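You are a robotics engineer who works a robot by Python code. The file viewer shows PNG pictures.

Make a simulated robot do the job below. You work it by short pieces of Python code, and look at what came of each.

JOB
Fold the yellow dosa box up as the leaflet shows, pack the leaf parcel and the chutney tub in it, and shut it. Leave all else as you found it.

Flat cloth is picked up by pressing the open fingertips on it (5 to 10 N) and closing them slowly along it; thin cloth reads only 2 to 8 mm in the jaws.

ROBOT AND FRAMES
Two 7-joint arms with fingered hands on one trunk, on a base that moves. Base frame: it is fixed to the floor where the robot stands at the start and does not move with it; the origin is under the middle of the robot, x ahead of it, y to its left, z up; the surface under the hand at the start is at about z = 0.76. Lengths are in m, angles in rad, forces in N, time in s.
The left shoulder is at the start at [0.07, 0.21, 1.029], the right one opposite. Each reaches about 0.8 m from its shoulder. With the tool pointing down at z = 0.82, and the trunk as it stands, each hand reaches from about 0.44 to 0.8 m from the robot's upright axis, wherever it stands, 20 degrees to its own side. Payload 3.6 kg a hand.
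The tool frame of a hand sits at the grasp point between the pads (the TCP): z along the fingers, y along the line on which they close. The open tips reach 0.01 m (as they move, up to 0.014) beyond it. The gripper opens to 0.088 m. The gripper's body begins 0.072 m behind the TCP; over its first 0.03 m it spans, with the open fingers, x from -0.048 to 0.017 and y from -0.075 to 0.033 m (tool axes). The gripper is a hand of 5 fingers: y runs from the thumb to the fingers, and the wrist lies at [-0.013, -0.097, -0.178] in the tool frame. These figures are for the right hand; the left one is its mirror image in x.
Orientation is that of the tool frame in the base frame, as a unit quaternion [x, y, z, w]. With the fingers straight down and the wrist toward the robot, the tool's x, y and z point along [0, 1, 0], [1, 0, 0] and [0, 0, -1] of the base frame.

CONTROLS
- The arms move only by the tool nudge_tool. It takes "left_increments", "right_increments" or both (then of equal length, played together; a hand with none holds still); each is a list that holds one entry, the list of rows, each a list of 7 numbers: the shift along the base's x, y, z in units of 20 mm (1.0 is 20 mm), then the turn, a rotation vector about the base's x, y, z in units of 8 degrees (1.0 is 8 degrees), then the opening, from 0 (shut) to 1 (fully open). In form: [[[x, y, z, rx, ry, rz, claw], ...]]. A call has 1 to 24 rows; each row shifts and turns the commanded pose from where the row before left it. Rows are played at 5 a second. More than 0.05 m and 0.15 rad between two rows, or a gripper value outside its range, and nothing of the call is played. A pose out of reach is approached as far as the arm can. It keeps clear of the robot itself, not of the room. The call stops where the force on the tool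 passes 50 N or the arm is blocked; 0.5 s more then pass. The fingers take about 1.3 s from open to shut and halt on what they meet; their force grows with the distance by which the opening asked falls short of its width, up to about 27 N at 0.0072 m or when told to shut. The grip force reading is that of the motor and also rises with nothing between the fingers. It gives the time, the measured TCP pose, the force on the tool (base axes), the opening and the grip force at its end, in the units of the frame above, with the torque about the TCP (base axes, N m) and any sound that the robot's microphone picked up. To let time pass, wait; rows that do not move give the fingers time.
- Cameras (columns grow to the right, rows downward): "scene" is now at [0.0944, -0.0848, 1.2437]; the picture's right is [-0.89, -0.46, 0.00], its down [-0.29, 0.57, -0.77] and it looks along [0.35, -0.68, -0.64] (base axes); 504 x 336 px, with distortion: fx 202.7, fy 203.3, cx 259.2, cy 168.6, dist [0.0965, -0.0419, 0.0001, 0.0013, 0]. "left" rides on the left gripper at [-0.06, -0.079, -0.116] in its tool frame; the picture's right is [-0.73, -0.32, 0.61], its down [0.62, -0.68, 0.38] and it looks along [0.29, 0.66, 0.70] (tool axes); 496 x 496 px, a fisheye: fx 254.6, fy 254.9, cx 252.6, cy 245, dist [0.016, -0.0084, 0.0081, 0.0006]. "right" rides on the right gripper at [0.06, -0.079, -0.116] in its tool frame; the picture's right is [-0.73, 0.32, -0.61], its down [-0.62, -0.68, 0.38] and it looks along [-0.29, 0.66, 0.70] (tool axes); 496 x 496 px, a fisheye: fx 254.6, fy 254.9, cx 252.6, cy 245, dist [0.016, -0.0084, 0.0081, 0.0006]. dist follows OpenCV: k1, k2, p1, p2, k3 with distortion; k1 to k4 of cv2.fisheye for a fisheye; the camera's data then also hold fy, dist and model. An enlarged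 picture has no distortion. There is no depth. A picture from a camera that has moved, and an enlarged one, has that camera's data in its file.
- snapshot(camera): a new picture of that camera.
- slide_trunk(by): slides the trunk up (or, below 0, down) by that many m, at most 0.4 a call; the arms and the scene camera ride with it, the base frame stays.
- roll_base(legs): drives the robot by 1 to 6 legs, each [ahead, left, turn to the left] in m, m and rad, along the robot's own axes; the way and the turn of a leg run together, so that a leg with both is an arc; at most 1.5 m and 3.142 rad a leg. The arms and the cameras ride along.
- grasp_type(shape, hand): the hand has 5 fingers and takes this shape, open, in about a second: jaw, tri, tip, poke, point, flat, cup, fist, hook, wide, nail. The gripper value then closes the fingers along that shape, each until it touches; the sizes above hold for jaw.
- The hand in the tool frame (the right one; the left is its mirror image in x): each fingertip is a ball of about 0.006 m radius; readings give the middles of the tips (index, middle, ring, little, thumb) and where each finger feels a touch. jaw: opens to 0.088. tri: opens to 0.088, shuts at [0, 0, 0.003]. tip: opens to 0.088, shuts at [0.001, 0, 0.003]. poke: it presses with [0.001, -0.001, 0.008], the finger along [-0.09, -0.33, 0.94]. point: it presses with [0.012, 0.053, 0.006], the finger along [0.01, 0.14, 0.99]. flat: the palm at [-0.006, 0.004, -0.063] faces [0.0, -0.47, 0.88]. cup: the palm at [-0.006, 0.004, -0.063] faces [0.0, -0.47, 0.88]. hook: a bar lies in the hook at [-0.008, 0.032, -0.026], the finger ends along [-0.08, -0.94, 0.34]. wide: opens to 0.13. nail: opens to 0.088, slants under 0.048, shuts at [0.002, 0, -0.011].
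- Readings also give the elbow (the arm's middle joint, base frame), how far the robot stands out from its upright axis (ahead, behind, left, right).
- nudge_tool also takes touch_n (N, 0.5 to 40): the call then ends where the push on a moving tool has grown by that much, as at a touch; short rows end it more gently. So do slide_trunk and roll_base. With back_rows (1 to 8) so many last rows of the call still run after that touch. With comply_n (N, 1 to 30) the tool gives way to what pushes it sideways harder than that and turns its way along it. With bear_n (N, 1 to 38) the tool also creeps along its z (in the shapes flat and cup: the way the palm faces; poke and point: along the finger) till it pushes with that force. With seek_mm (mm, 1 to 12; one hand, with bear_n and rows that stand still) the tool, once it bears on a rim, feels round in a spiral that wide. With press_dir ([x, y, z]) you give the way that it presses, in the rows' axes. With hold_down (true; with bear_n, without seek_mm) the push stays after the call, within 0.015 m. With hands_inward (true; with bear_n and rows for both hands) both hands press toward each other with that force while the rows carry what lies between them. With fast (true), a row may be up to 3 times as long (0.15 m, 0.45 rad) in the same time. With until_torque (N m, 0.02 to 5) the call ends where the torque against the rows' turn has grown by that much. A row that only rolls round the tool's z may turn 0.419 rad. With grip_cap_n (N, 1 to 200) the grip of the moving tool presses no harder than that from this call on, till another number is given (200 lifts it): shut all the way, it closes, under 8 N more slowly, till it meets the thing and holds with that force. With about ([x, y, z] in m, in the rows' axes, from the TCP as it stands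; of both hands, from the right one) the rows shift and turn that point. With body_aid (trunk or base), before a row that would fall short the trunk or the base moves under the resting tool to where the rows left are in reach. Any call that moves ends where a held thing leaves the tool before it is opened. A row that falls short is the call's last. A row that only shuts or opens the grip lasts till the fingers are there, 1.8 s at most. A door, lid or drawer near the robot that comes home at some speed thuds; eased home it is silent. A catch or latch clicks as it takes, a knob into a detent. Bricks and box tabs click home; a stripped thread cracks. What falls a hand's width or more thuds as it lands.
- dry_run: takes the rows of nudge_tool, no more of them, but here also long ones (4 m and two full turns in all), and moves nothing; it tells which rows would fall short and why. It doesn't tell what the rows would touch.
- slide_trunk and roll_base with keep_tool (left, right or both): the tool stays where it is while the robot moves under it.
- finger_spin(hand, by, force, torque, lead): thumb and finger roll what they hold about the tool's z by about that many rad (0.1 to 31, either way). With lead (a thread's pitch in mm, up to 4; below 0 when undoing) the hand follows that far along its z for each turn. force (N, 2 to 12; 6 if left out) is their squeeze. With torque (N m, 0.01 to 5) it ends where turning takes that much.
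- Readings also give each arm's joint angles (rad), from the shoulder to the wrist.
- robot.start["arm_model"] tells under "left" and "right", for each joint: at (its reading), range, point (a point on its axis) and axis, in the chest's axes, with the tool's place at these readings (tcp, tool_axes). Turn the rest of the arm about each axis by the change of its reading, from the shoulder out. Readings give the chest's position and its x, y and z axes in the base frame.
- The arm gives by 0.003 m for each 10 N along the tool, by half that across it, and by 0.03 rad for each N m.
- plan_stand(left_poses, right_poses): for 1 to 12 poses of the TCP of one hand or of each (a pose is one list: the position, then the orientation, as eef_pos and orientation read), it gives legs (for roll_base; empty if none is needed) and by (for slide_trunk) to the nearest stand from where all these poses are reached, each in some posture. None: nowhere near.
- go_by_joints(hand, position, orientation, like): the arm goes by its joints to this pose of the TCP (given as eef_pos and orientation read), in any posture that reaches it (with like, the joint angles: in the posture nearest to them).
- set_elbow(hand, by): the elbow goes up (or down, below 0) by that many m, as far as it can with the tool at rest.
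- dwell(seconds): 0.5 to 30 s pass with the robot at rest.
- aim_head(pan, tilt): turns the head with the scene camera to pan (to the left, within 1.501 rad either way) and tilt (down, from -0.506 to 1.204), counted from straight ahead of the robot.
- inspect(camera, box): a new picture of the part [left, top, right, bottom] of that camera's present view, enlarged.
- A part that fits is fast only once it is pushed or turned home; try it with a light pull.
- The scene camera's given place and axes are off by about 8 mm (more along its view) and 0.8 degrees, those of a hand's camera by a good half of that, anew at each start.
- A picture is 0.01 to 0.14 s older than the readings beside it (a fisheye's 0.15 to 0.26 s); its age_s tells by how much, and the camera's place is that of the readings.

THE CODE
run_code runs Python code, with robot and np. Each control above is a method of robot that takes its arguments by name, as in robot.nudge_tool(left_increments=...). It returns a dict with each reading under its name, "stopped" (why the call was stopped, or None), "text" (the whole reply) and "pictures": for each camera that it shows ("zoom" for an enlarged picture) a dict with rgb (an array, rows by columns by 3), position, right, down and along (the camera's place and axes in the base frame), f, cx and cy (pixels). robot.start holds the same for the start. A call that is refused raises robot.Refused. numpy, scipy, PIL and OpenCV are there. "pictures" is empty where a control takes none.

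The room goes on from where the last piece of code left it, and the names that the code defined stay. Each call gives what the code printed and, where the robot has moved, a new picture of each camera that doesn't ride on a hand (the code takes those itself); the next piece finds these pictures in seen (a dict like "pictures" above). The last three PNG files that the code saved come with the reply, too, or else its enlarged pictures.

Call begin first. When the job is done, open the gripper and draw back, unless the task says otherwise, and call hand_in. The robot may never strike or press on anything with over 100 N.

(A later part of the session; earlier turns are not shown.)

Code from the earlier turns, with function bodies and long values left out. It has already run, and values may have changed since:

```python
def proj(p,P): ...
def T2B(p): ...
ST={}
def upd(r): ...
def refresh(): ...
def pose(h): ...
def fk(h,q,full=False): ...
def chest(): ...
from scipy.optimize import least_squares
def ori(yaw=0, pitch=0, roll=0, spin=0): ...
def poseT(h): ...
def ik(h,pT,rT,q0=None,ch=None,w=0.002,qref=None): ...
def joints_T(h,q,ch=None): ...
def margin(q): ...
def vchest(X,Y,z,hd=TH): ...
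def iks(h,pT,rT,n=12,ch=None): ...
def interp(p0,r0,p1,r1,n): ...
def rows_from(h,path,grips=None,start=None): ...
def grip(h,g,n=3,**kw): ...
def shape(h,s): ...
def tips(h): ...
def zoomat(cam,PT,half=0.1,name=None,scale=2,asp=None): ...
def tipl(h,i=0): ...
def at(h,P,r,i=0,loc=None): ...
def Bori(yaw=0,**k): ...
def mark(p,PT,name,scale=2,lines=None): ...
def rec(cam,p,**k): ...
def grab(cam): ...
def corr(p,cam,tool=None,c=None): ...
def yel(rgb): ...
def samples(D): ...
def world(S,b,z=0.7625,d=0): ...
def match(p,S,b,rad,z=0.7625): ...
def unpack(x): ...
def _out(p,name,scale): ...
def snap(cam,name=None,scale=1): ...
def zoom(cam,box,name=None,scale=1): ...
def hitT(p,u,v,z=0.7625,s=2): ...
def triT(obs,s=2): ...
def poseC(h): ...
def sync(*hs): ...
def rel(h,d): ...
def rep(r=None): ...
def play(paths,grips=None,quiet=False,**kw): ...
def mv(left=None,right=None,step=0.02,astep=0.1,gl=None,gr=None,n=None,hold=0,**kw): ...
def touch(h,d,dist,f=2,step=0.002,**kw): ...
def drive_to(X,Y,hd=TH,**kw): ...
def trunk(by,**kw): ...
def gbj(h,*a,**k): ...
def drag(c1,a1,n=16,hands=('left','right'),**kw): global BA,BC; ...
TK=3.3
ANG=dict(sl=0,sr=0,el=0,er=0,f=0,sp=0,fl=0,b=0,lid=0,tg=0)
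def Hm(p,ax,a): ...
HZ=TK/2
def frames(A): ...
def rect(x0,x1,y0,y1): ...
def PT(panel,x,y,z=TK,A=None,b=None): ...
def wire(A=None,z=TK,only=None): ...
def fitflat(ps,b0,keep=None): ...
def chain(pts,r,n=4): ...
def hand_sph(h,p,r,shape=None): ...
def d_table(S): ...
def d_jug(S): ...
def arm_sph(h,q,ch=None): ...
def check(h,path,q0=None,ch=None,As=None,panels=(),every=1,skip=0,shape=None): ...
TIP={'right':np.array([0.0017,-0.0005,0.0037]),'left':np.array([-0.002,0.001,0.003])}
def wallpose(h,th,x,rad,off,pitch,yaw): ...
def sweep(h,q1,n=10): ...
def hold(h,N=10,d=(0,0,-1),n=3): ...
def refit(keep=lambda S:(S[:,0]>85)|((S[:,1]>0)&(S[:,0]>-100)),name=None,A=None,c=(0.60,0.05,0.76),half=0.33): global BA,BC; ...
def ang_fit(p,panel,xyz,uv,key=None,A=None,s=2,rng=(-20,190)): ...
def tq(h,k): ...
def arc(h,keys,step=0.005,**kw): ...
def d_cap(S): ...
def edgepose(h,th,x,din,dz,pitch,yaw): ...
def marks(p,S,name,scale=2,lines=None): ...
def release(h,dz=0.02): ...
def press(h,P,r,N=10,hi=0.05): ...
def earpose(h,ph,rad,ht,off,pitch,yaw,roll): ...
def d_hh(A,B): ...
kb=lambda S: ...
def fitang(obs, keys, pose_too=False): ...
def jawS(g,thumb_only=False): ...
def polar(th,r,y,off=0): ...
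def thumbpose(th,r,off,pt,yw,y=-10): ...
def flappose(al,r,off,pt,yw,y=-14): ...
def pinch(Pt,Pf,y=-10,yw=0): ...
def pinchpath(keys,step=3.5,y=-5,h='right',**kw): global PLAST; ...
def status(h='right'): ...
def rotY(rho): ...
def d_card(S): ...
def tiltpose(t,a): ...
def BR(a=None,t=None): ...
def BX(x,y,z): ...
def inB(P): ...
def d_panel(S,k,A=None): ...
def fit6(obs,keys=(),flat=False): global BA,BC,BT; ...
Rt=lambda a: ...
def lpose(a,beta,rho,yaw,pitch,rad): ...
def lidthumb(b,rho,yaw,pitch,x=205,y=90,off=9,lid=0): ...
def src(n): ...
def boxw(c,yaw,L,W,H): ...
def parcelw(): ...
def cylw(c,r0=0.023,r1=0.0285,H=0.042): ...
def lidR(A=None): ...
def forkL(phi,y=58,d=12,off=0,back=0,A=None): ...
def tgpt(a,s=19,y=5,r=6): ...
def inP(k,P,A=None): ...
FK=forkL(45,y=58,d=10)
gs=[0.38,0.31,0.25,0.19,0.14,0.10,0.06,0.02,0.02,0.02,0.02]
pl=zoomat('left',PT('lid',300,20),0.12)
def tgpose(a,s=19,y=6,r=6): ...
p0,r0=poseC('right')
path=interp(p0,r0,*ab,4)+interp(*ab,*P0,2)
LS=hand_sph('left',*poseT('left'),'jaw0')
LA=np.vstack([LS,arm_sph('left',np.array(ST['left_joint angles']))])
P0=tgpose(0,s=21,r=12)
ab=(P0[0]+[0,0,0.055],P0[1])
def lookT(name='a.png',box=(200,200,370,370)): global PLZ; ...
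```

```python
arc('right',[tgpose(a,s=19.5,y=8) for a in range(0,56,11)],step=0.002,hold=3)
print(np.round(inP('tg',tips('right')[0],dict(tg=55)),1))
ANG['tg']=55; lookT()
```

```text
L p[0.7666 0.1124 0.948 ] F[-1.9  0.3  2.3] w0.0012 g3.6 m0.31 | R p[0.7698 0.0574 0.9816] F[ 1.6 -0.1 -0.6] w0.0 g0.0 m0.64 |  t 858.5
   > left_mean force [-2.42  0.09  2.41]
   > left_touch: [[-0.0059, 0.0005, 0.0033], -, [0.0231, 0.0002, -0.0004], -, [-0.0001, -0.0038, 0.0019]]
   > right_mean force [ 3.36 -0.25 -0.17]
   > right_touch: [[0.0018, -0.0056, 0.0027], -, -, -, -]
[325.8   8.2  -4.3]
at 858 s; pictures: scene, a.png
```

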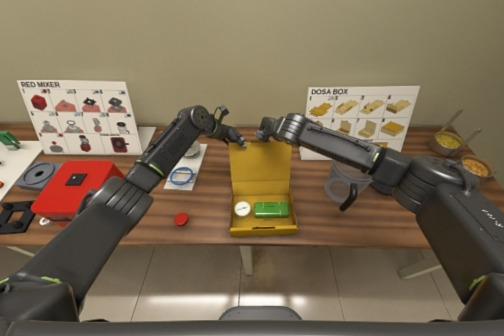

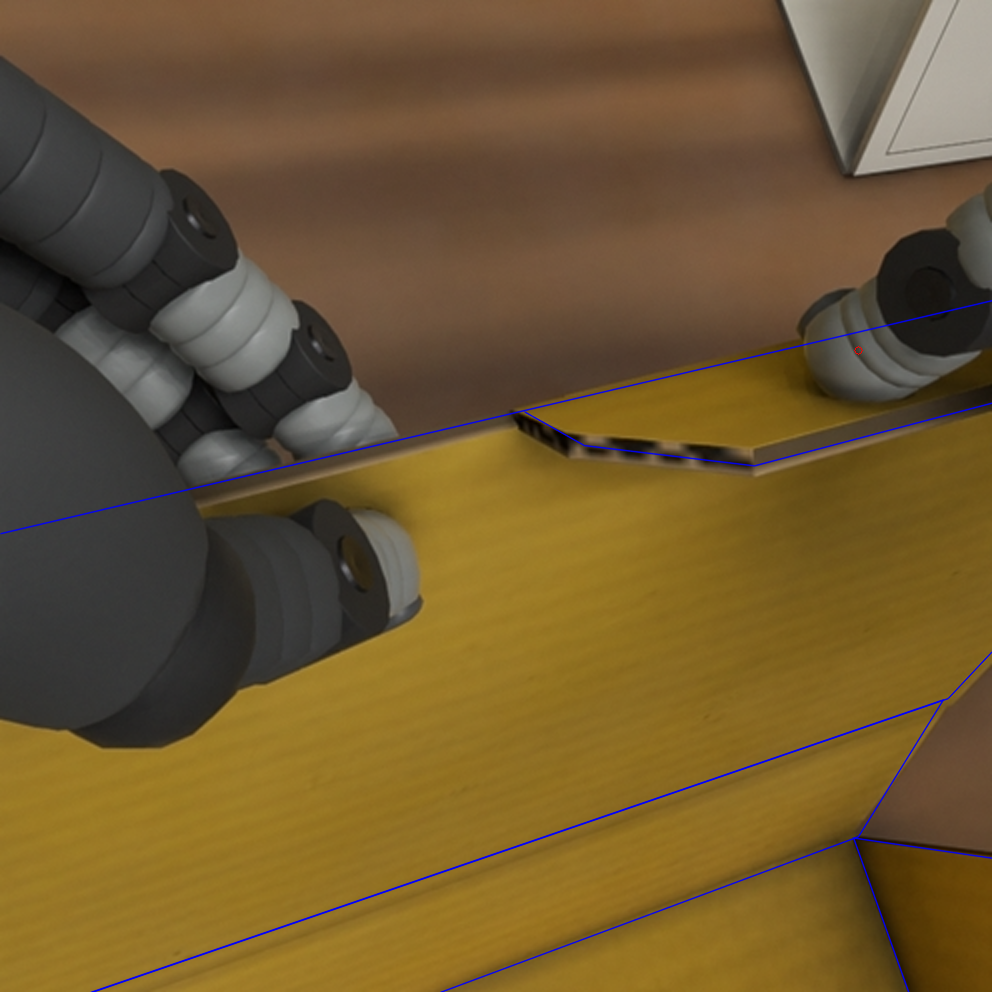

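```python
arc('right',[tgpose(a,s=s,y=8) for a,s in((65,18.5),(75,18),(85,17.5),(95,17.5))],step=0.002,hold=3)
print(np.round(inP('tg',tips('right')[0],dict(tg=95)),1))
ANG['tg']=95; lookT(box=(220,220,390,390))
```

```text
L p[0.7666 0.1121 0.9477] F[-1.  -0.1 -0.1] w0.0026 g5.6 m0.31 | R p[0.7579 0.0555 0.9736] F[2.5 1.  2. ] w0.0 g0.1 m0.62 |  t 861.3
   > left_mean force [-0.53  0.15  0.5 ]
   > left_touch: [[-0.0051, 0.0011, 0.0025], -, [0.0229, 0.0006, 0.0004], -, [0.0006, -0.0016, 0.003]]
   > right_mean force [1.51 0.4  1.62]
   > right_touch: [[0.0006, -0.0025, 0.0051], -, -, -, -]
[321.9   6.7  -7.7]
at 861 s; pictures: scene, a.png
```

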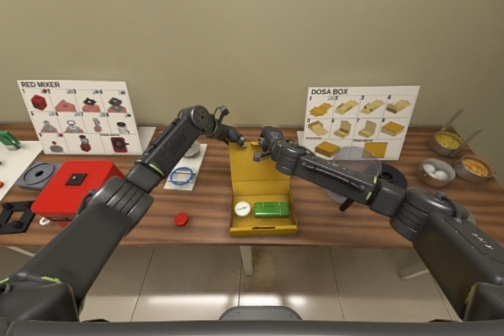

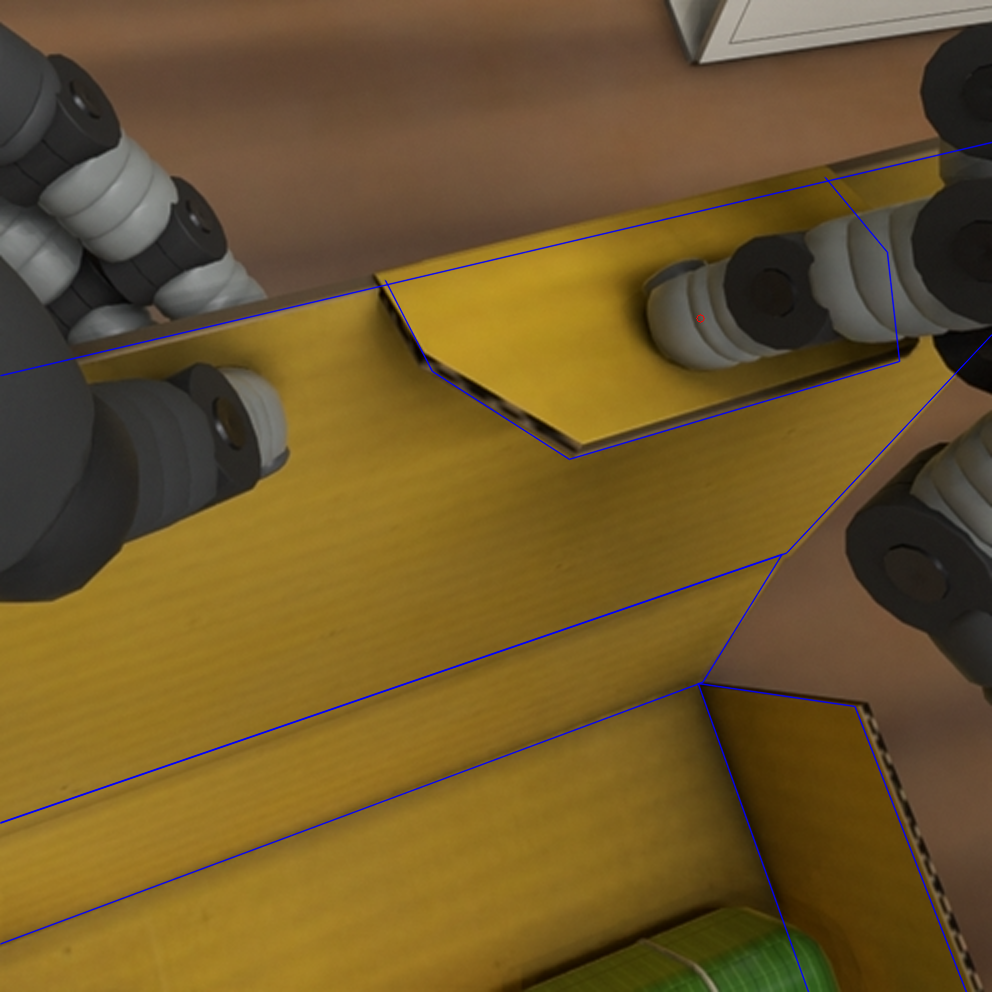

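```python
arc('right',[tgpose(a,s=s,y=8) for a,s in((105,17.5),(115,17.5),(125,17.5),(135,17.5))],step=0.002,hold=3)
print(np.round(inP('tg',tips('right')[0],dict(tg=135)),1))
ANG['tg']=130; lookT(box=(220,220,390,390))
```

```text
L p[0.767  0.1125 0.9478] F[0.9 0.4 0.2] w0.0011 g1.1 m0.31 | R p[0.752  0.0575 0.962 ] F[-1.4 -1.   1.7] w0.0 g0.1 m0.63 |  t 864.7
   > left_mean force [1.38 0.47 0.28]
   > left_touch: [[-0.0054, 0.0023, 0.0025], [0.0087, 0.0022, 0.0037], [0.0224, 0.0022, 0.0008], -, [0.0001, -0.0009, 0.0019]]
   > right_mean force [-0.98 -0.01  2.01]
   > right_touch: [[-0.0007, -0.0056, 0.005], -, -, -, -]
[326.8  10.1 -10.7]
at 865 s; pictures: scene, a.png
```

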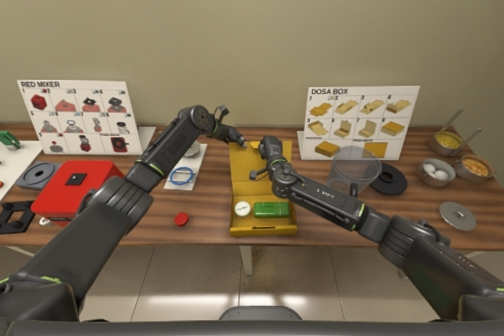

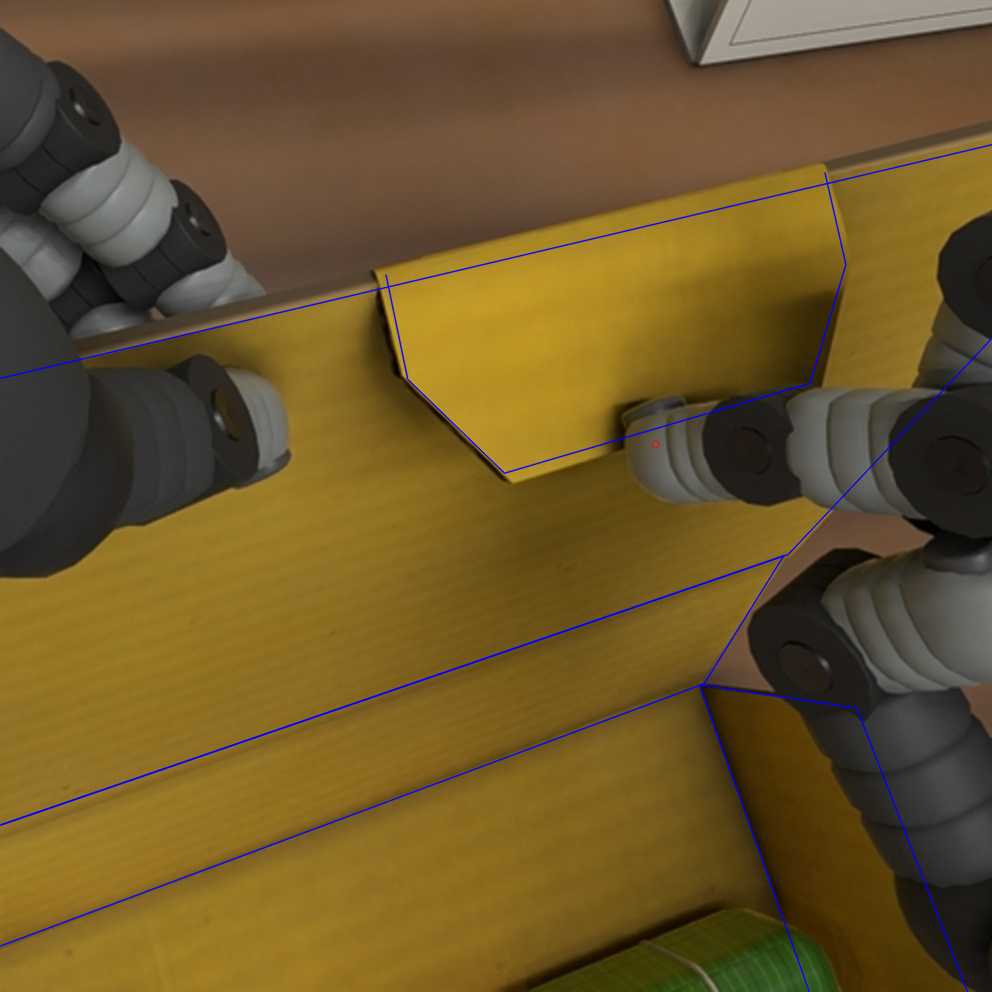

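```python
arc('right',[tgpose(a,s=17.5,y=8,r=r_) for a,r_ in((120,6),(105,7),(90,10),(75,14))],step=0.003,hold=2,quiet=True)
mv(right=(poseC('right')[0]+[-0.03,-0.07,0.03],Bori(25,pitch=30,roll=20)),step=0.012,hold=2)
ANG['tg']=82; lookT(box=(220,220,390,390))
ZR=zoomat('right',PT('tg',310,0),0.05); mark(ZR,[],'b.png',lines=wire(only=['lid','tg']))
```

```text
L p[0.7668 0.1121 0.9477] F[-0.2  0.6  1.4] w0.0015 g0.7 m0.31 | R p[ 0.7388 -0.0127  1.0136] F[-0.1 -0.3 -0.6] w0.0 g0.0 m0.79 |  t 870.2
   > left_mean force [0.14 1.06 0.25]
   > left_touch: [-, -, [0.0225, 0.0009, 0.0019], -, [-0.0003, -0.0015, 0.0029]]
   > right_mean force [-0.31  0.22  0.31]
at 870 s; pictures: scene, a.png, b.png
```

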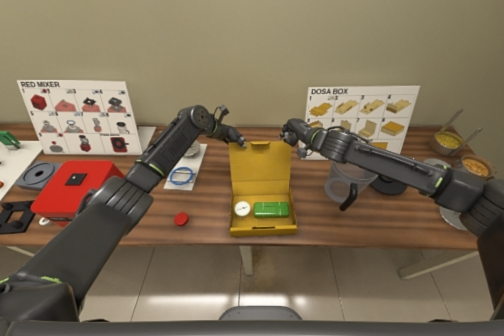

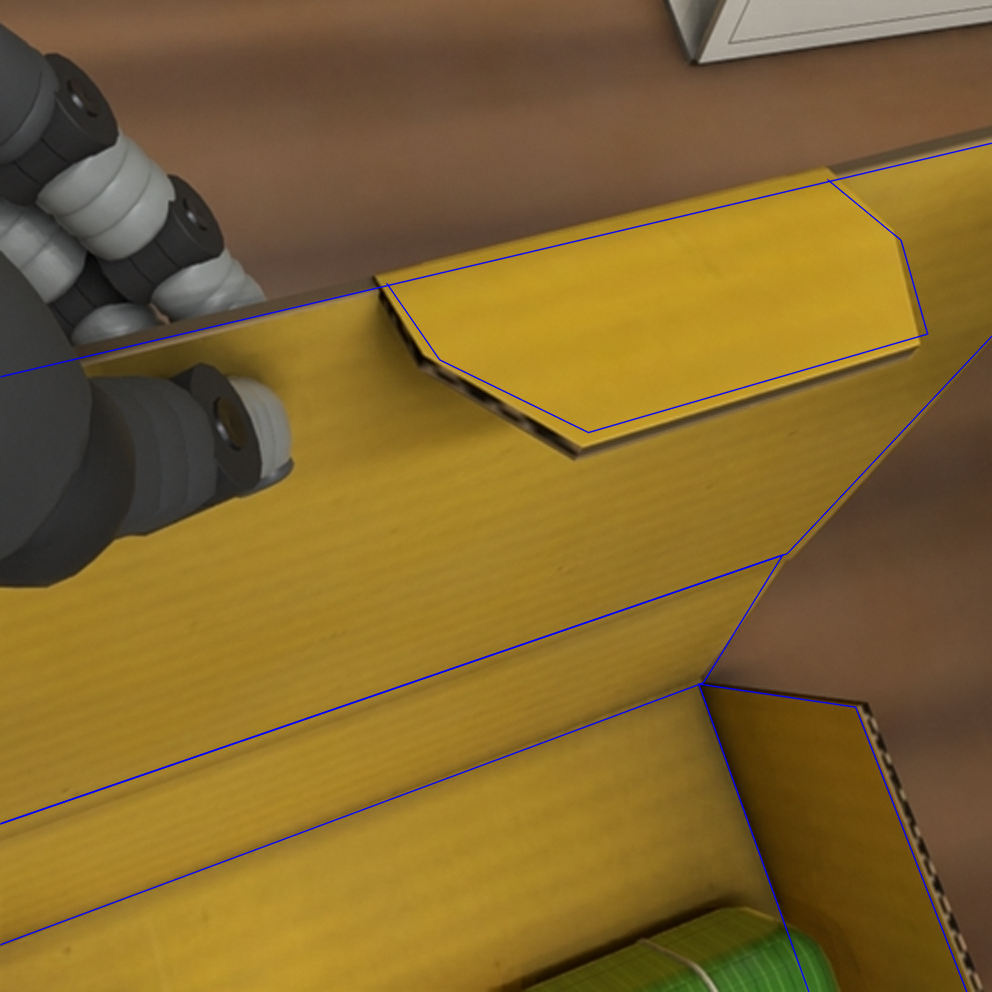

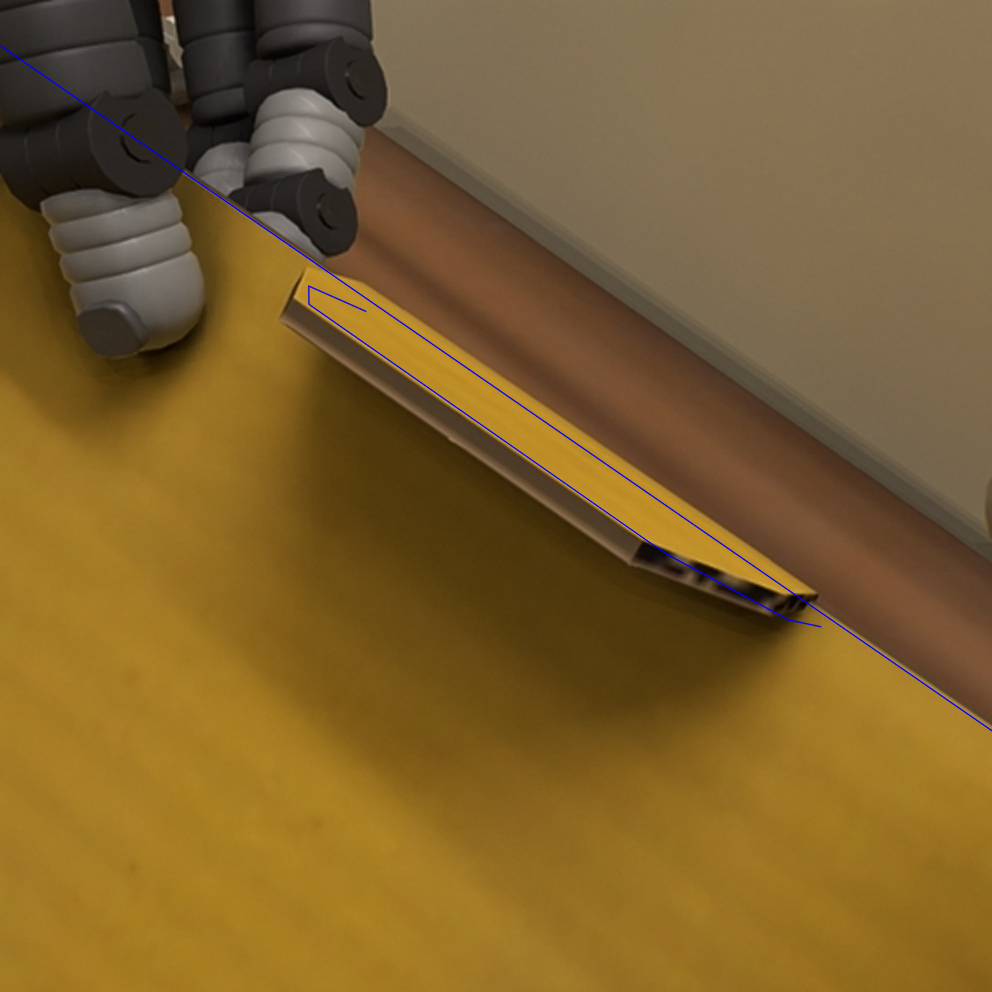

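```python
def fitloc(obs,keys):
    # angles plus a free 3D offset per picture
    pics=list({id(o[0]):o[0] for o in obs}.values()); ix={id(p):i for i,p in enumerate(pics)}
    def f(x):
        A=dict(zip(keys,x[:len(keys)])); o=x[len(keys):].reshape(-1,3)/1000
        return np.concatenate([(proj(p,T2B(PT(k,*xyz,A)+o[ix[id(p)]]))[0]+.5)*2-.5-uv for p,k,xyz,uv in obs]+[0.5*x[len(keys):]])
    s=least_squares(f,np.r_[[ANG[k] for k in keys],np.zeros(3*len(pics))],diff_step=1e-3,jac=lambda x:np.array([(f(x+np.eye(len(x))[i]*0.01)-f(x))/0.01 for i in range(len(x))]).T)
    print(dict(zip(keys,np.round(s.x[:len(keys)],1))),np.round(s.x[len(keys):],1),np.round(np.linalg.norm(f(s.x)[:2*len(obs)].reshape(-1,2),axis=1),1)); return s.x
oL=[(PLZ,'tg',(301.7,35,0),(374,276)),(PLZ,'tg',(301.7,-35,0),(828,167)),(PLZ,'tg',(329.5,24.5,0),(582,444)),(PLZ,'tg',(329.5,-24.5,0),(920,342)),(PLZ,'tg',(315,35,0),(421,353))]
oR=[(ZR,'tg',(301.7,-35,0),(819,596)),(ZR,'tg',(329.5,-24.5,0),(641,541)),(ZR,'tg',(329.5,24.5,0),(294,297)),(ZR,'tg',(315,35,0),(306,268)),(ZR,'tg',(315,-35,0),(777,595))]
fitloc(oL,['tg']);fitloc(oR,['tg']);fitloc(oL+oR,['tg'])
for tg in(86,90,94):
    for b in(90,88,86):
        # lid angle at which the tongue tip reaches the spine top
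        for l in np.arange(70,100,0.1):
            t=inB(PT('tg',329.5,0,HZ,dict(b=b,lid=l,tg=tg)))
            if t[2]<66.5: print(tg,b,round(l,1),np.round(t,1)); break
print([np.round(inB(PT('sp',x,0,0)),1) for x in(-144,-145.7,-150.3,-152)], inB(PT('tg',301.7,0,HZ,dict(b=90,lid=88.8,tg=90))))
```

```text
{'tg': np.float64(87.5)} [-1.   3.   1.4] [2.7 1.1 7.5 2.7 7.7]
{'tg': np.float64(88.4)} [ 1.1  3.  -1.7] [4.1 5.2 0.2 2.5 1. ]
{'tg': np.float64(88.0)} [-0.9  3.   1.5  1.   3.  -1.7] [3.5 1.  7.6 1.8 7.7 3.9 5.4 0.7 2.7 1.2]
86 90 79.8 [-83.5  -0.   66.3]
86 88 81.8 [-81.3  -0.   66.3]
86 86 83.7 [-79.1  -0.   66.4]
90 90 79.6 [-81.6   0.   66.5]
90 88 81.6 [-79.4   0.   66.4]
90 86 83.6 [-77.2  -0.   66.3]
94 90 79.5 [-79.7   0.   66.4]
94 88 81.5 [-77.5   0.   66.4]
94 86 83.5 [-75.3  -0.   66.3]
[array([-81.6,   0. ,  66.8]), array([-79.9,  -0. ,  66.8]), array([-75.3,  -0. ,  66.9]), array([-73.6,  -0. ,  66.9])] [-79.1652   0.      68.4736]
at 870 s; pictures: none, as the robot has not moved
```

```python
ANG['tg']=88
def bnat(l): return 57.1+0.335*max(0,l-6.8)*(1+0.4*np.cos(np.radians(l)))*1.08
def AA(l,b=None): return dict(b=bnat(l) if b is None else b,lid=l)
print([(l,round(bnat(l),1)) for l in(7,20,40,60,70,80,90)])
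ls=[6.8,15,25,35,45,55,62]
pathL=[forkL(45,y=58,d=10,A=AA(l)) for l in ls]
print(np.round(pathL[0][0]-poseC('left')[0],4))
qL=check('left',pathL+[forkL(45,y=58,d=10,back=0.06,A=AA(62))],As=[AA(l) for l in ls+[62]],panels=('f','sl'),shape='jaw0')
def lidpose(l,b=None,d=26,y=-8,r=6,pitch=None):
    A=AA(l,b); tot=A['b']+l
    pt=np.interp(tot,[140,175],[2,15]) if pitch is None else pitch
    return at('right',PT('lid',301.7-d,y,-r,A),Bori(15,pitch=pt,roll=20),loc=TIP['right'])
pr_=[lidpose(62,r=50),lidpose(62),lidpose(72),lidpose(82),lidpose(90,88)]
qR=check('right',pr_,As=[AA(62),AA(62),AA(72),AA(82),AA(90,88)],panels=('lid','tg'),skip=1)
LA=np.vstack([hand_sph('left',*pathL[-1],'jaw5'),arm_sph('left',qL)])
print([int(1000*d_hh(hand_sph('right',*t),LA)) for t in pr_[:2]])
RA=np.vstack([hand_sph('right',*poseT('right')),arm_sph('right',np.array(ST['right_joint angles']))])
print('now',[int(1000*d_hh(hand_sph('left',*t,'jaw0'),RA)) for t in pathL],[int(1000*min(d_panel(RA,k,AA(l)).min() for k in('lid','tg'))) for l in ls])
```

```text
[(7, np.float64(57.2)), (20, np.float64(63.7)), (40, np.float64(72.8)), (60, np.float64(80.2)), (70, np.float64(83.1)), (80, np.float64(85.4)), (90, np.float64(87.2))]
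[-0. -0.  0.]
0 [0.767 0.11  0.948] e0,0.00 m0.32 tab164(30) jug303 f:274(30) sl:144(39) [ 0.9  0.3 -0.7  1.   1.2 -1.1  0.7]
1 [0.734 0.108 0.961] e0,0.00 m0.44 tab177(30) jug297 f:250(1) sl:137(39) [ 0.7  0.4 -0.7  1.4  1.  -1.   0.9]
2 [0.691 0.107 0.967] e0,0.00 m0.60 tab186(30) jug293 f:216(3) sl:129(39) [ 0.5  0.5 -0.7  1.7  0.8 -0.8  1. ]
3 [0.649 0.105 0.964] e0,0.00 m0.59 tab185(30) jug294 f:178(6) sl:124(39) [ 0.2  0.5 -0.6  1.9  0.5 -0.6  0.9]
4 [0.61  0.103 0.951] e0,0.00 m0.53 tab175(30) jug289 f:138(7) sl:115(39) [-0.   0.5 -0.5  2.   0.3 -0.3  0.8]
5 [0.578 0.102 0.931] e0,0.00 m0.61 tab152(83) jug286 f:98(7) sl:98(39) [-0.2  0.4 -0.5  1.9  0.1  0.   0.7]
6 [0.559 0.101 0.913] e0,0.00 m0.72 tab121(83) jug287 f:70(7) sl:73(9) [-0.2  0.4 -0.5  1.8  0.1  0.3  0.6]
7 [0.524 0.142 0.939] e0,0.00 m0.54 tab161(83) jug333 f:97(3) sl:99(3) [-0.4  0.5 -0.4  2.   0.1  0.3  0.6]
0 [0.607 0.034 0.948] e0,0.00 m0.53 tab179(0) jug161 lid:48(46) tg:49(46) [ 1.   0.7 -1.5  2.   0.6 -0.9  1.3]
1 [0.581 0.033 0.913] e0,0.00 m0.51 tab144(0) jug146 lid:4(46) tg:5(46) [ 0.9  0.7 -1.5  2.   0.4 -0.9  1.4]
2 [0.561 0.032 0.888] e0,0.00 m0.48 tab120(0) jug143 lid:5(1) tg:9(46) [ 0.8  0.7 -1.5  2.   0.1 -0.9  1.5]
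3 [0.548 0.032 0.862] e0,0.00 m0.51 tab94(0) jug144 lid:5(1) tg:13(46) [ 0.6  0.7 -1.5  2.  -0.1 -0.8  1.6]
4 [0.541 0.031 0.839] e0,0.00 m0.57 tab71(0) jug147 lid:5(1) tg:16(46) [ 0.5  0.7 -1.4  1.9 -0.3 -0.8  1.6]
[54, 50]
now [120, 110, 112, 131, 153, 178, 192] [42, 34, 38, 60, 96, 135, 156]
at 870 s; pictures: none, as the robot has not moved
```

```python
mv(right=(np.array([0.70,-0.03,1.045]),Bori(15,pitch=15,roll=20)),step=0.015,quiet=True)
r=grip('left',0.0,3); rep(r)
arc('left',[forkL(45,y=58,d=10,A=AA(l)) for l in(10,15,20,25,30,35)],step=0.005,hold=3)
ANG.update(AA(35))
ZS=zoomat('scene',BX(0.02,0,0.10),0.22); mark(ZS,[],'a.png',lines=wire(only=['floor','sr','sl','sp','b','lid','tg']))
```

```text
L p[0.7669 0.1116 0.9475] F[-0.5 -0.3 -0.1] w0.0003 g26.9 m0.32 | R p[ 0.6971 -0.0293  1.0466] F[1.  1.4 0.5] w0.0 g0.0 m0.59 |  t 873.2
   > left_mean force [0.24 0.06 0.04]
   > left_touch: [[-0.004, 0.0018, 0.0032], [0.0093, 0.0023, 0.0036], [0.0239, 0.0013, 0.0015], -, [-0.0002, -0.0008, 0.0019]]
   > right_mean force [ 0.08 -0.08 -0.01]
L p[0.6475 0.1066 0.9682] F[-0.5 -0.2  7.7] w0.0003 g27.4 m0.58 | R p[ 0.6973 -0.03    1.0474] F[ 0.8 -0.2 -0.5] w0.0 g0.1 m0.59 |  t 879.9
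   > left_mean force [-0.24  0.17  7.9 ]
   > left_touch: [[-0.0061, 0.0025, 0.0029], [0.0087, 0.0022, 0.0029], [0.0215, 0.0001, -0.0004], -, [0.0001, -0.0009, 0.0026]]
   > right_mean force [ 0.05 -0.27 -0.03]
at 880 s; pictures: scene, a.png
```

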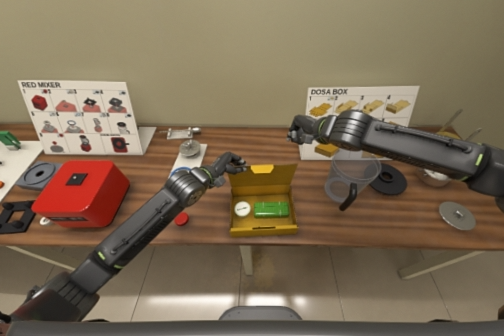

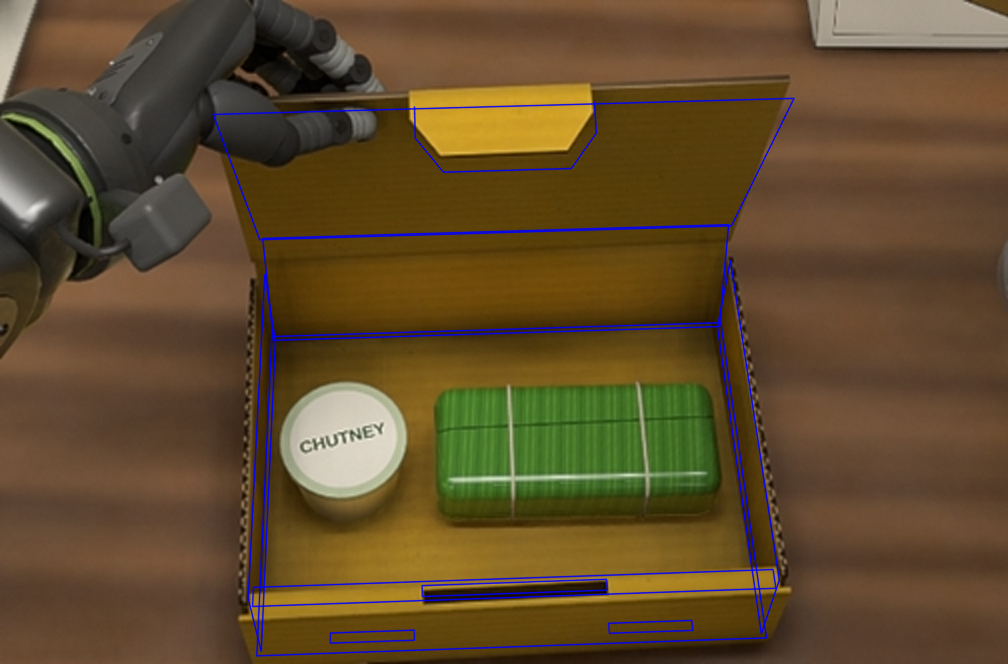

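```python
ANG.update(b=88,lid=12)
obs=[(ZS,'lid',(301.7,-112.8,TK),(789,79)),(ZS,'lid',(143,112.8,TK),(254,263)),(ZS,'tg',(301.7,35,0),(410,91)),(ZS,'tg',(301.7,-35,0),(591,84)),
(ZS,'sl',(78,173.7,HZ),(253,279)),(ZS,'sr',(78,-173.7,HZ),(733,260)),(ZS,'f',(-143,113,0),(239,617)),(ZS,'f',(-143,-113,0),(791,589))]
fit6(obs,('b','lid'),flat=True)
print([np.round(inP('lid',t),1).tolist() for t in tips('left')])
mv(left=rel('left',[0,0,0.003]),step=0.001,hold=4)
pl=snap('left'); mark(pl,tips('left'),'a.png',lines=wire(only=['sl','sr','b','lid','tg','sp']))
pr=snap('right'); mark(pr,tips('left'),'b.png',lines=wire(only=['sl','sr','b','lid','tg','sp']))
```

```text
box [0.5891 0.0447] yaw 3.3 z 0.0 tilt,roll [0. 0.] {'b': 81.8, 'lid': 18.3} err [2.6 1.3 1.2 1.1 3.5 3.8 0.3 0.7]
[[292.7, 51.8, -3.2], [281.7, 63.4, -3.2], [273.9, 74.9, -3.8], [273.5, 90.4, -3.9], [288.1, 57.1, 6.1]]
L p[0.6473 0.1065 0.9685] F[-0.1  0.6  5.4] w0.0003 g26.9 m0.57 | R p[ 0.6974 -0.03    1.0474] F[ 0.4 -0.1  0.4] w0.0 g0.0 m0.59 |  t 881.6
   > left_mean force [-0.2   0.18  5.46]
   > left_touch: [[-0.006, 0.0034, 0.0029], [0.0087, 0.0011, 0.0019], [0.0222, -0.0002, 0.0004], -, [0.0001, -0.0007, 0.0022]]
   > right_mean force [-0.04 -0.03 -0.12]
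at 882 s; pictures: scene, a.png, b.png
```

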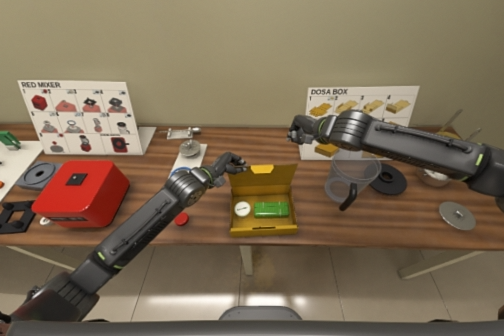

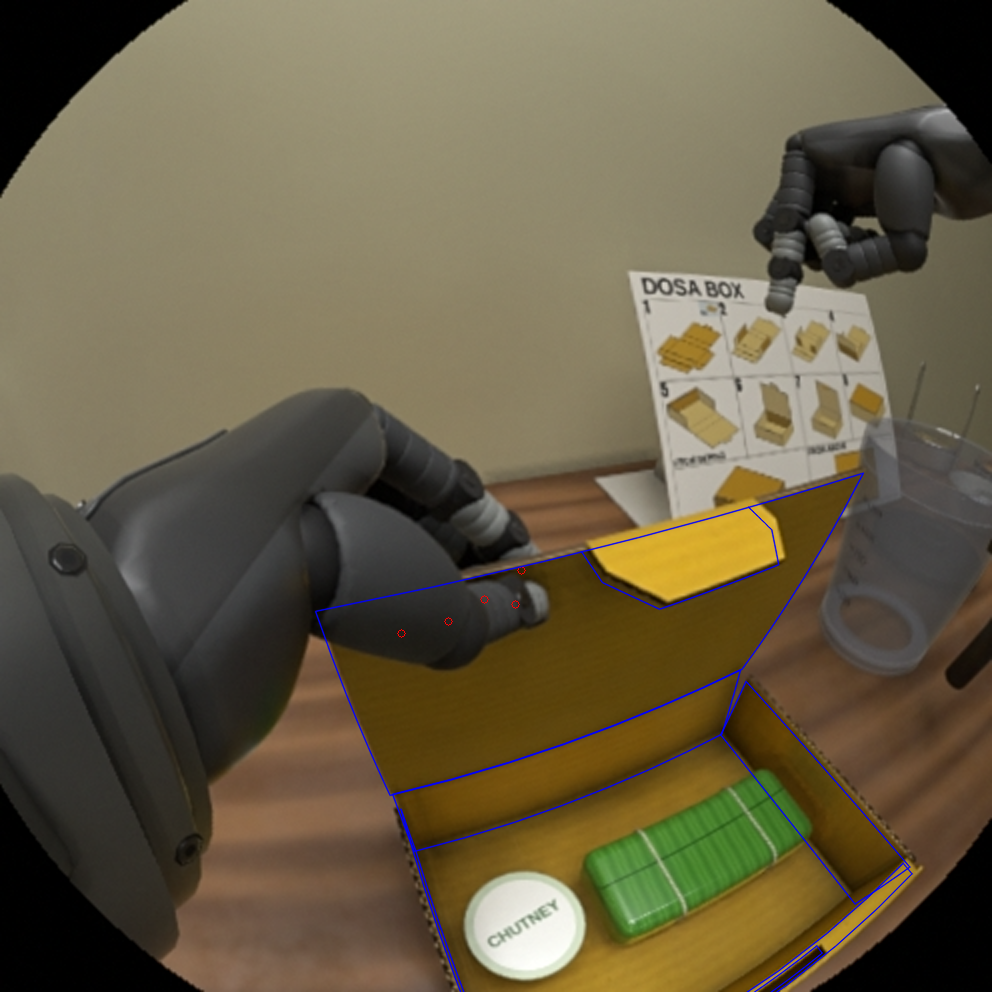

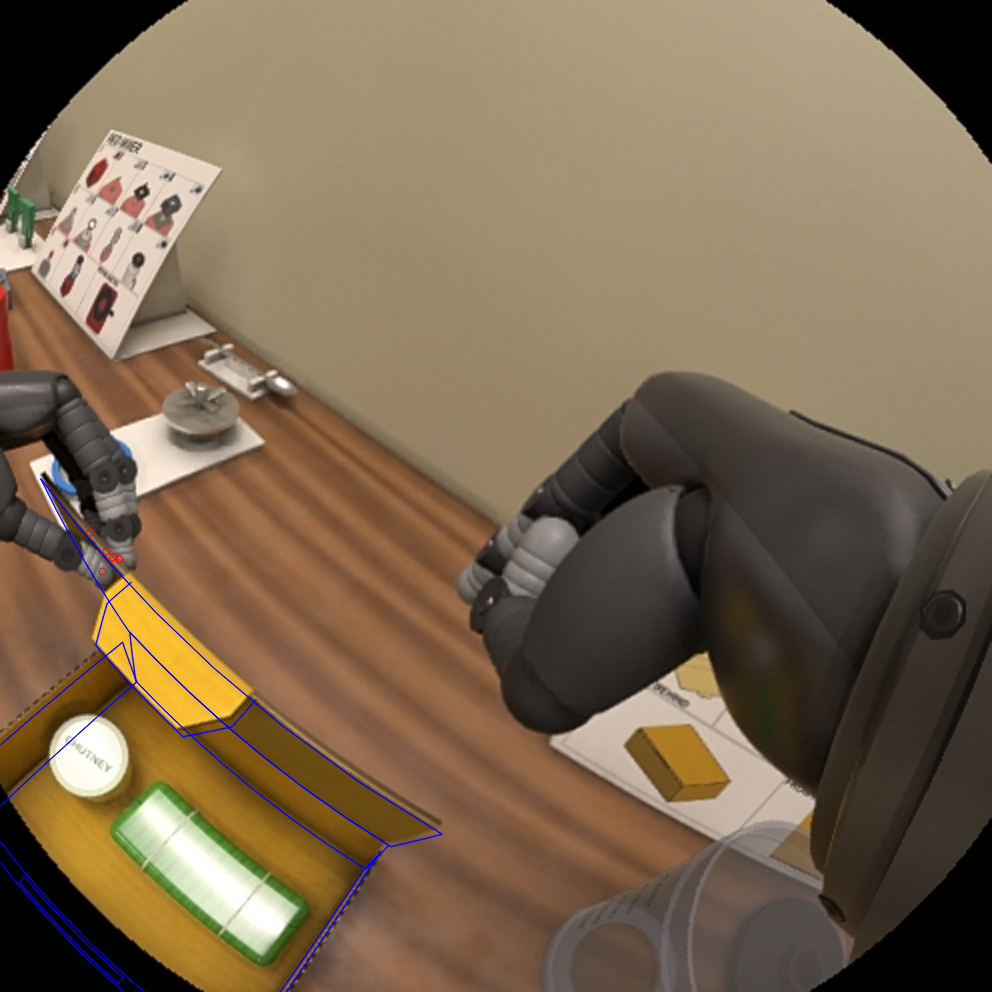

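```python
tc=inP('lid',poseT('left')[0]); print(tc)
dd=301.7-tc[0]; yy=tc[1]
def fk2(b,l): return forkL(45,y=yy,d=dd,off=(tc[2]-HZ)/1000,A=dict(b=b,lid=l))
for b,l in((85,20),(86,26),(86,33)):
    arc('left',[fk2(b,l)],step=0.004,hold=4)
    print(np.round(inP('lid',poseT('left')[0],dict(b=b,lid=l)),1))
ANG.update(b=86,lid=33)
ZS=zoomat('scene',BX(0.0,0,0.10),0.22); mark(ZS,[],'a.png',lines=wire(only=['floor','sr','sl','sp','b','lid','tg']))
```

```text
[290.4541  58.3306   2.602 ]
L p[0.6309 0.1049 0.9679] F[ 0.7 -1.9  3.2] w0.0003 g27.0 m0.51 | R p[ 0.6952 -0.0308  1.0473] F[ 0.5 -1.1  0.2] w0.0 g0.3 m0.59 |  t 883.5
   > left_mean force [ 0.71 -1.7   3.22]
   > left_touch: [[-0.0044, 0.0027, 0.0029], [0.0093, 0.0009, 0.0028], [0.024, 0.0008, 0.0006], [0.0353, 0.0007, -0.0112], [0.001, -0.0015, 0.0023]]
   > right_mean force [ 0.31 -0.34 -0.09]
[292.4  57.7   2.9]
L p[0.6131 0.1049 0.9619] F[ 0.6 -1.1  2.4] w0.0003 g26.8 m0.48 | R p[ 0.6952 -0.0308  1.0474] F[-0.3  0.5 -0.6] w0.0 g0.1 m0.59 |  t 885.4
   > left_mean force [ 0.74 -0.8   2.76]
   > left_touch: [[-0.0038, 0.0018, 0.0031], [0.0085, 0.0005, 0.0031], [0.0242, 0.0013, -0.0002], [0.0363, 0.0011, -0.0096], [0.0001, -0.0017, 0.003]]
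   > right_mean force [-0.1  -0.25 -0.01]
[292.   58.6   2.4]
L p[0.5953 0.1046 0.9529] F[ 0.4 -1.   3.4] w0.0003 g26.7 m0.48 | R p[ 0.6951 -0.0308  1.0474] F[-0.4 -0.2  0.5] w0.0 g0.3 m0.59 |  t 887.3
   > left_mean force [ 0.26 -1.34  3.22]
   > left_touch: [[-0.0041, 0.0015, 0.0037], [0.009, 0.0015, 0.0038], [0.0241, 0.0009, 0.0002], [0.0359, 0.0003, -0.0097], [0.0012, -0.002, 0.0012]]
   > right_mean force [-0.01 -0.05  0.07]
[291.8  59.4   4.2]
at 887 s; pictures: scene, a.png
```

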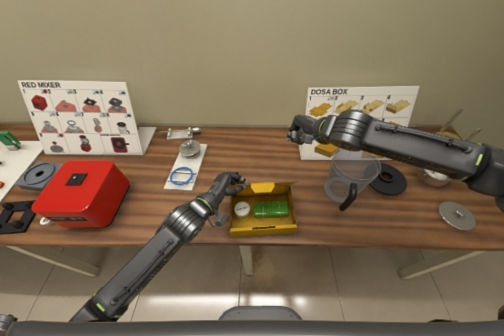

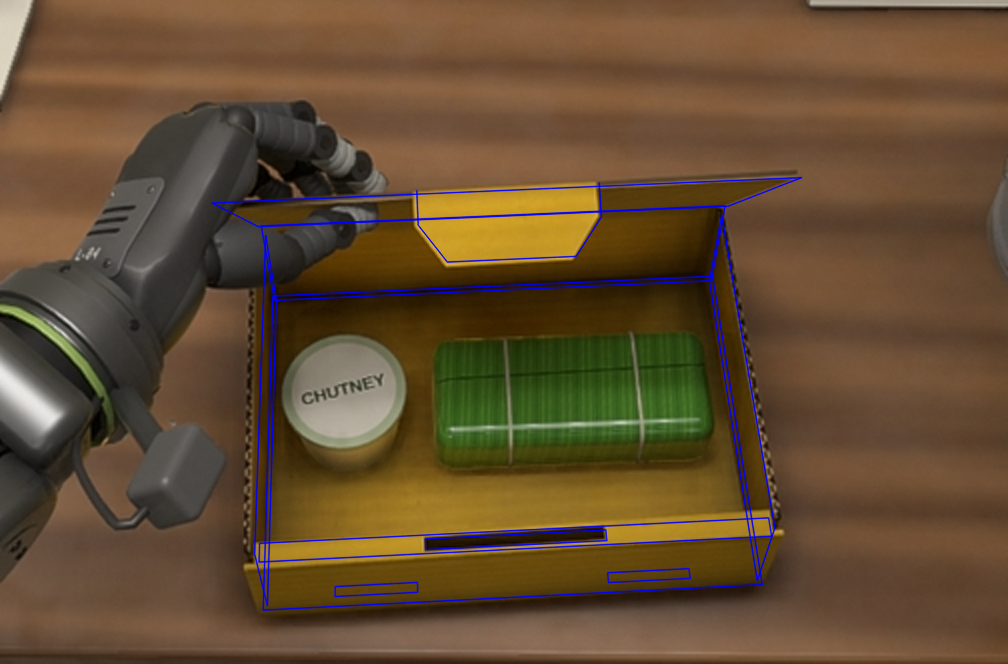

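```python
for b,l in((86.5,44),(86.5,56)):
    arc('left',[fk2(b,l-6),fk2(b,l)],step=0.004,hold=4)
    print(np.round(inP('lid',poseT('left')[0],dict(b=b,lid=l)),1))
ANG.update(b=86.5,lid=56)
mv(right=lidpose(56,86.5,r=60),step=0.015,hold=1)
pl=snap('left'); mark(pl,tips('left'),'a.png',lines=wire(only=['sl','sr','b','lid','tg','sp']))
pr=snap('right'); mark(pr,tips('left'),'b.png',lines=wire(only=['sl','sr','b','lid','tg','sp']))
```

```text
L p[0.5698 0.1012 0.9364] F[-0.2 -1.3  4.5] w0.0003 g26.8 m0.54 | R p[ 0.695  -0.0308  1.0474] F[ 0.2 -0.1 -0.1] w0.0 g0.1 m0.59 |  t 889.8
   > left_mean force [-0.02 -0.93  3.77]
   > left_touch: [[-0.0038, 0.0009, 0.0027], [0.0086, 0.0006, 0.0026], [0.0239, 0.0012, 0.0], [0.0352, 0.0002, -0.0101], [0.0007, -0.0021, 0.0019]]
   > right_mean force [0.21 0.04 0.06]
[293.   57.4   4.3]
L p[0.5514 0.1016 0.9154] F[-0.3 -1.3  2.7] w0.0003 g26.8 m0.69 | R p[ 0.695  -0.031   1.0474] F[ 0.5 -0.6  0.3] w0.0 g0.1 m0.59 |  t 892.4
   > left_mean force [-0.02 -0.95  2.63]
   > left_touch: [[-0.0049, 0.0004, 0.0021], [0.0095, 0.0006, 0.0034], [0.0243, 0.001, 0.0004], [0.0357, 0.0005, -0.0099], [0.0015, -0.0019, 0.0021]]
   > right_mean force [ 0.13 -0.26 -0.37]
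[292.   58.9   0.8]
L p[0.5515 0.1018 0.9152] F[-0.5 -1.8  2.9] w0.0003 g26.9 m0.69 | R p[0.6041 0.036  0.9554] F[-1.1 -0.3  0. ] w0.0 g0.1 m0.51 |  t 894.9
   > left_touch: [[-0.0052, 0.0015, 0.0022], [0.0085, 0.0012, 0.0029], [0.0236, 0.0004, -0.0005], [0.0348, -0.0001, -0.0103], [0.0012, -0.0019, 0.0028]]
at 895 s; pictures: scene, a.png, b.png
```

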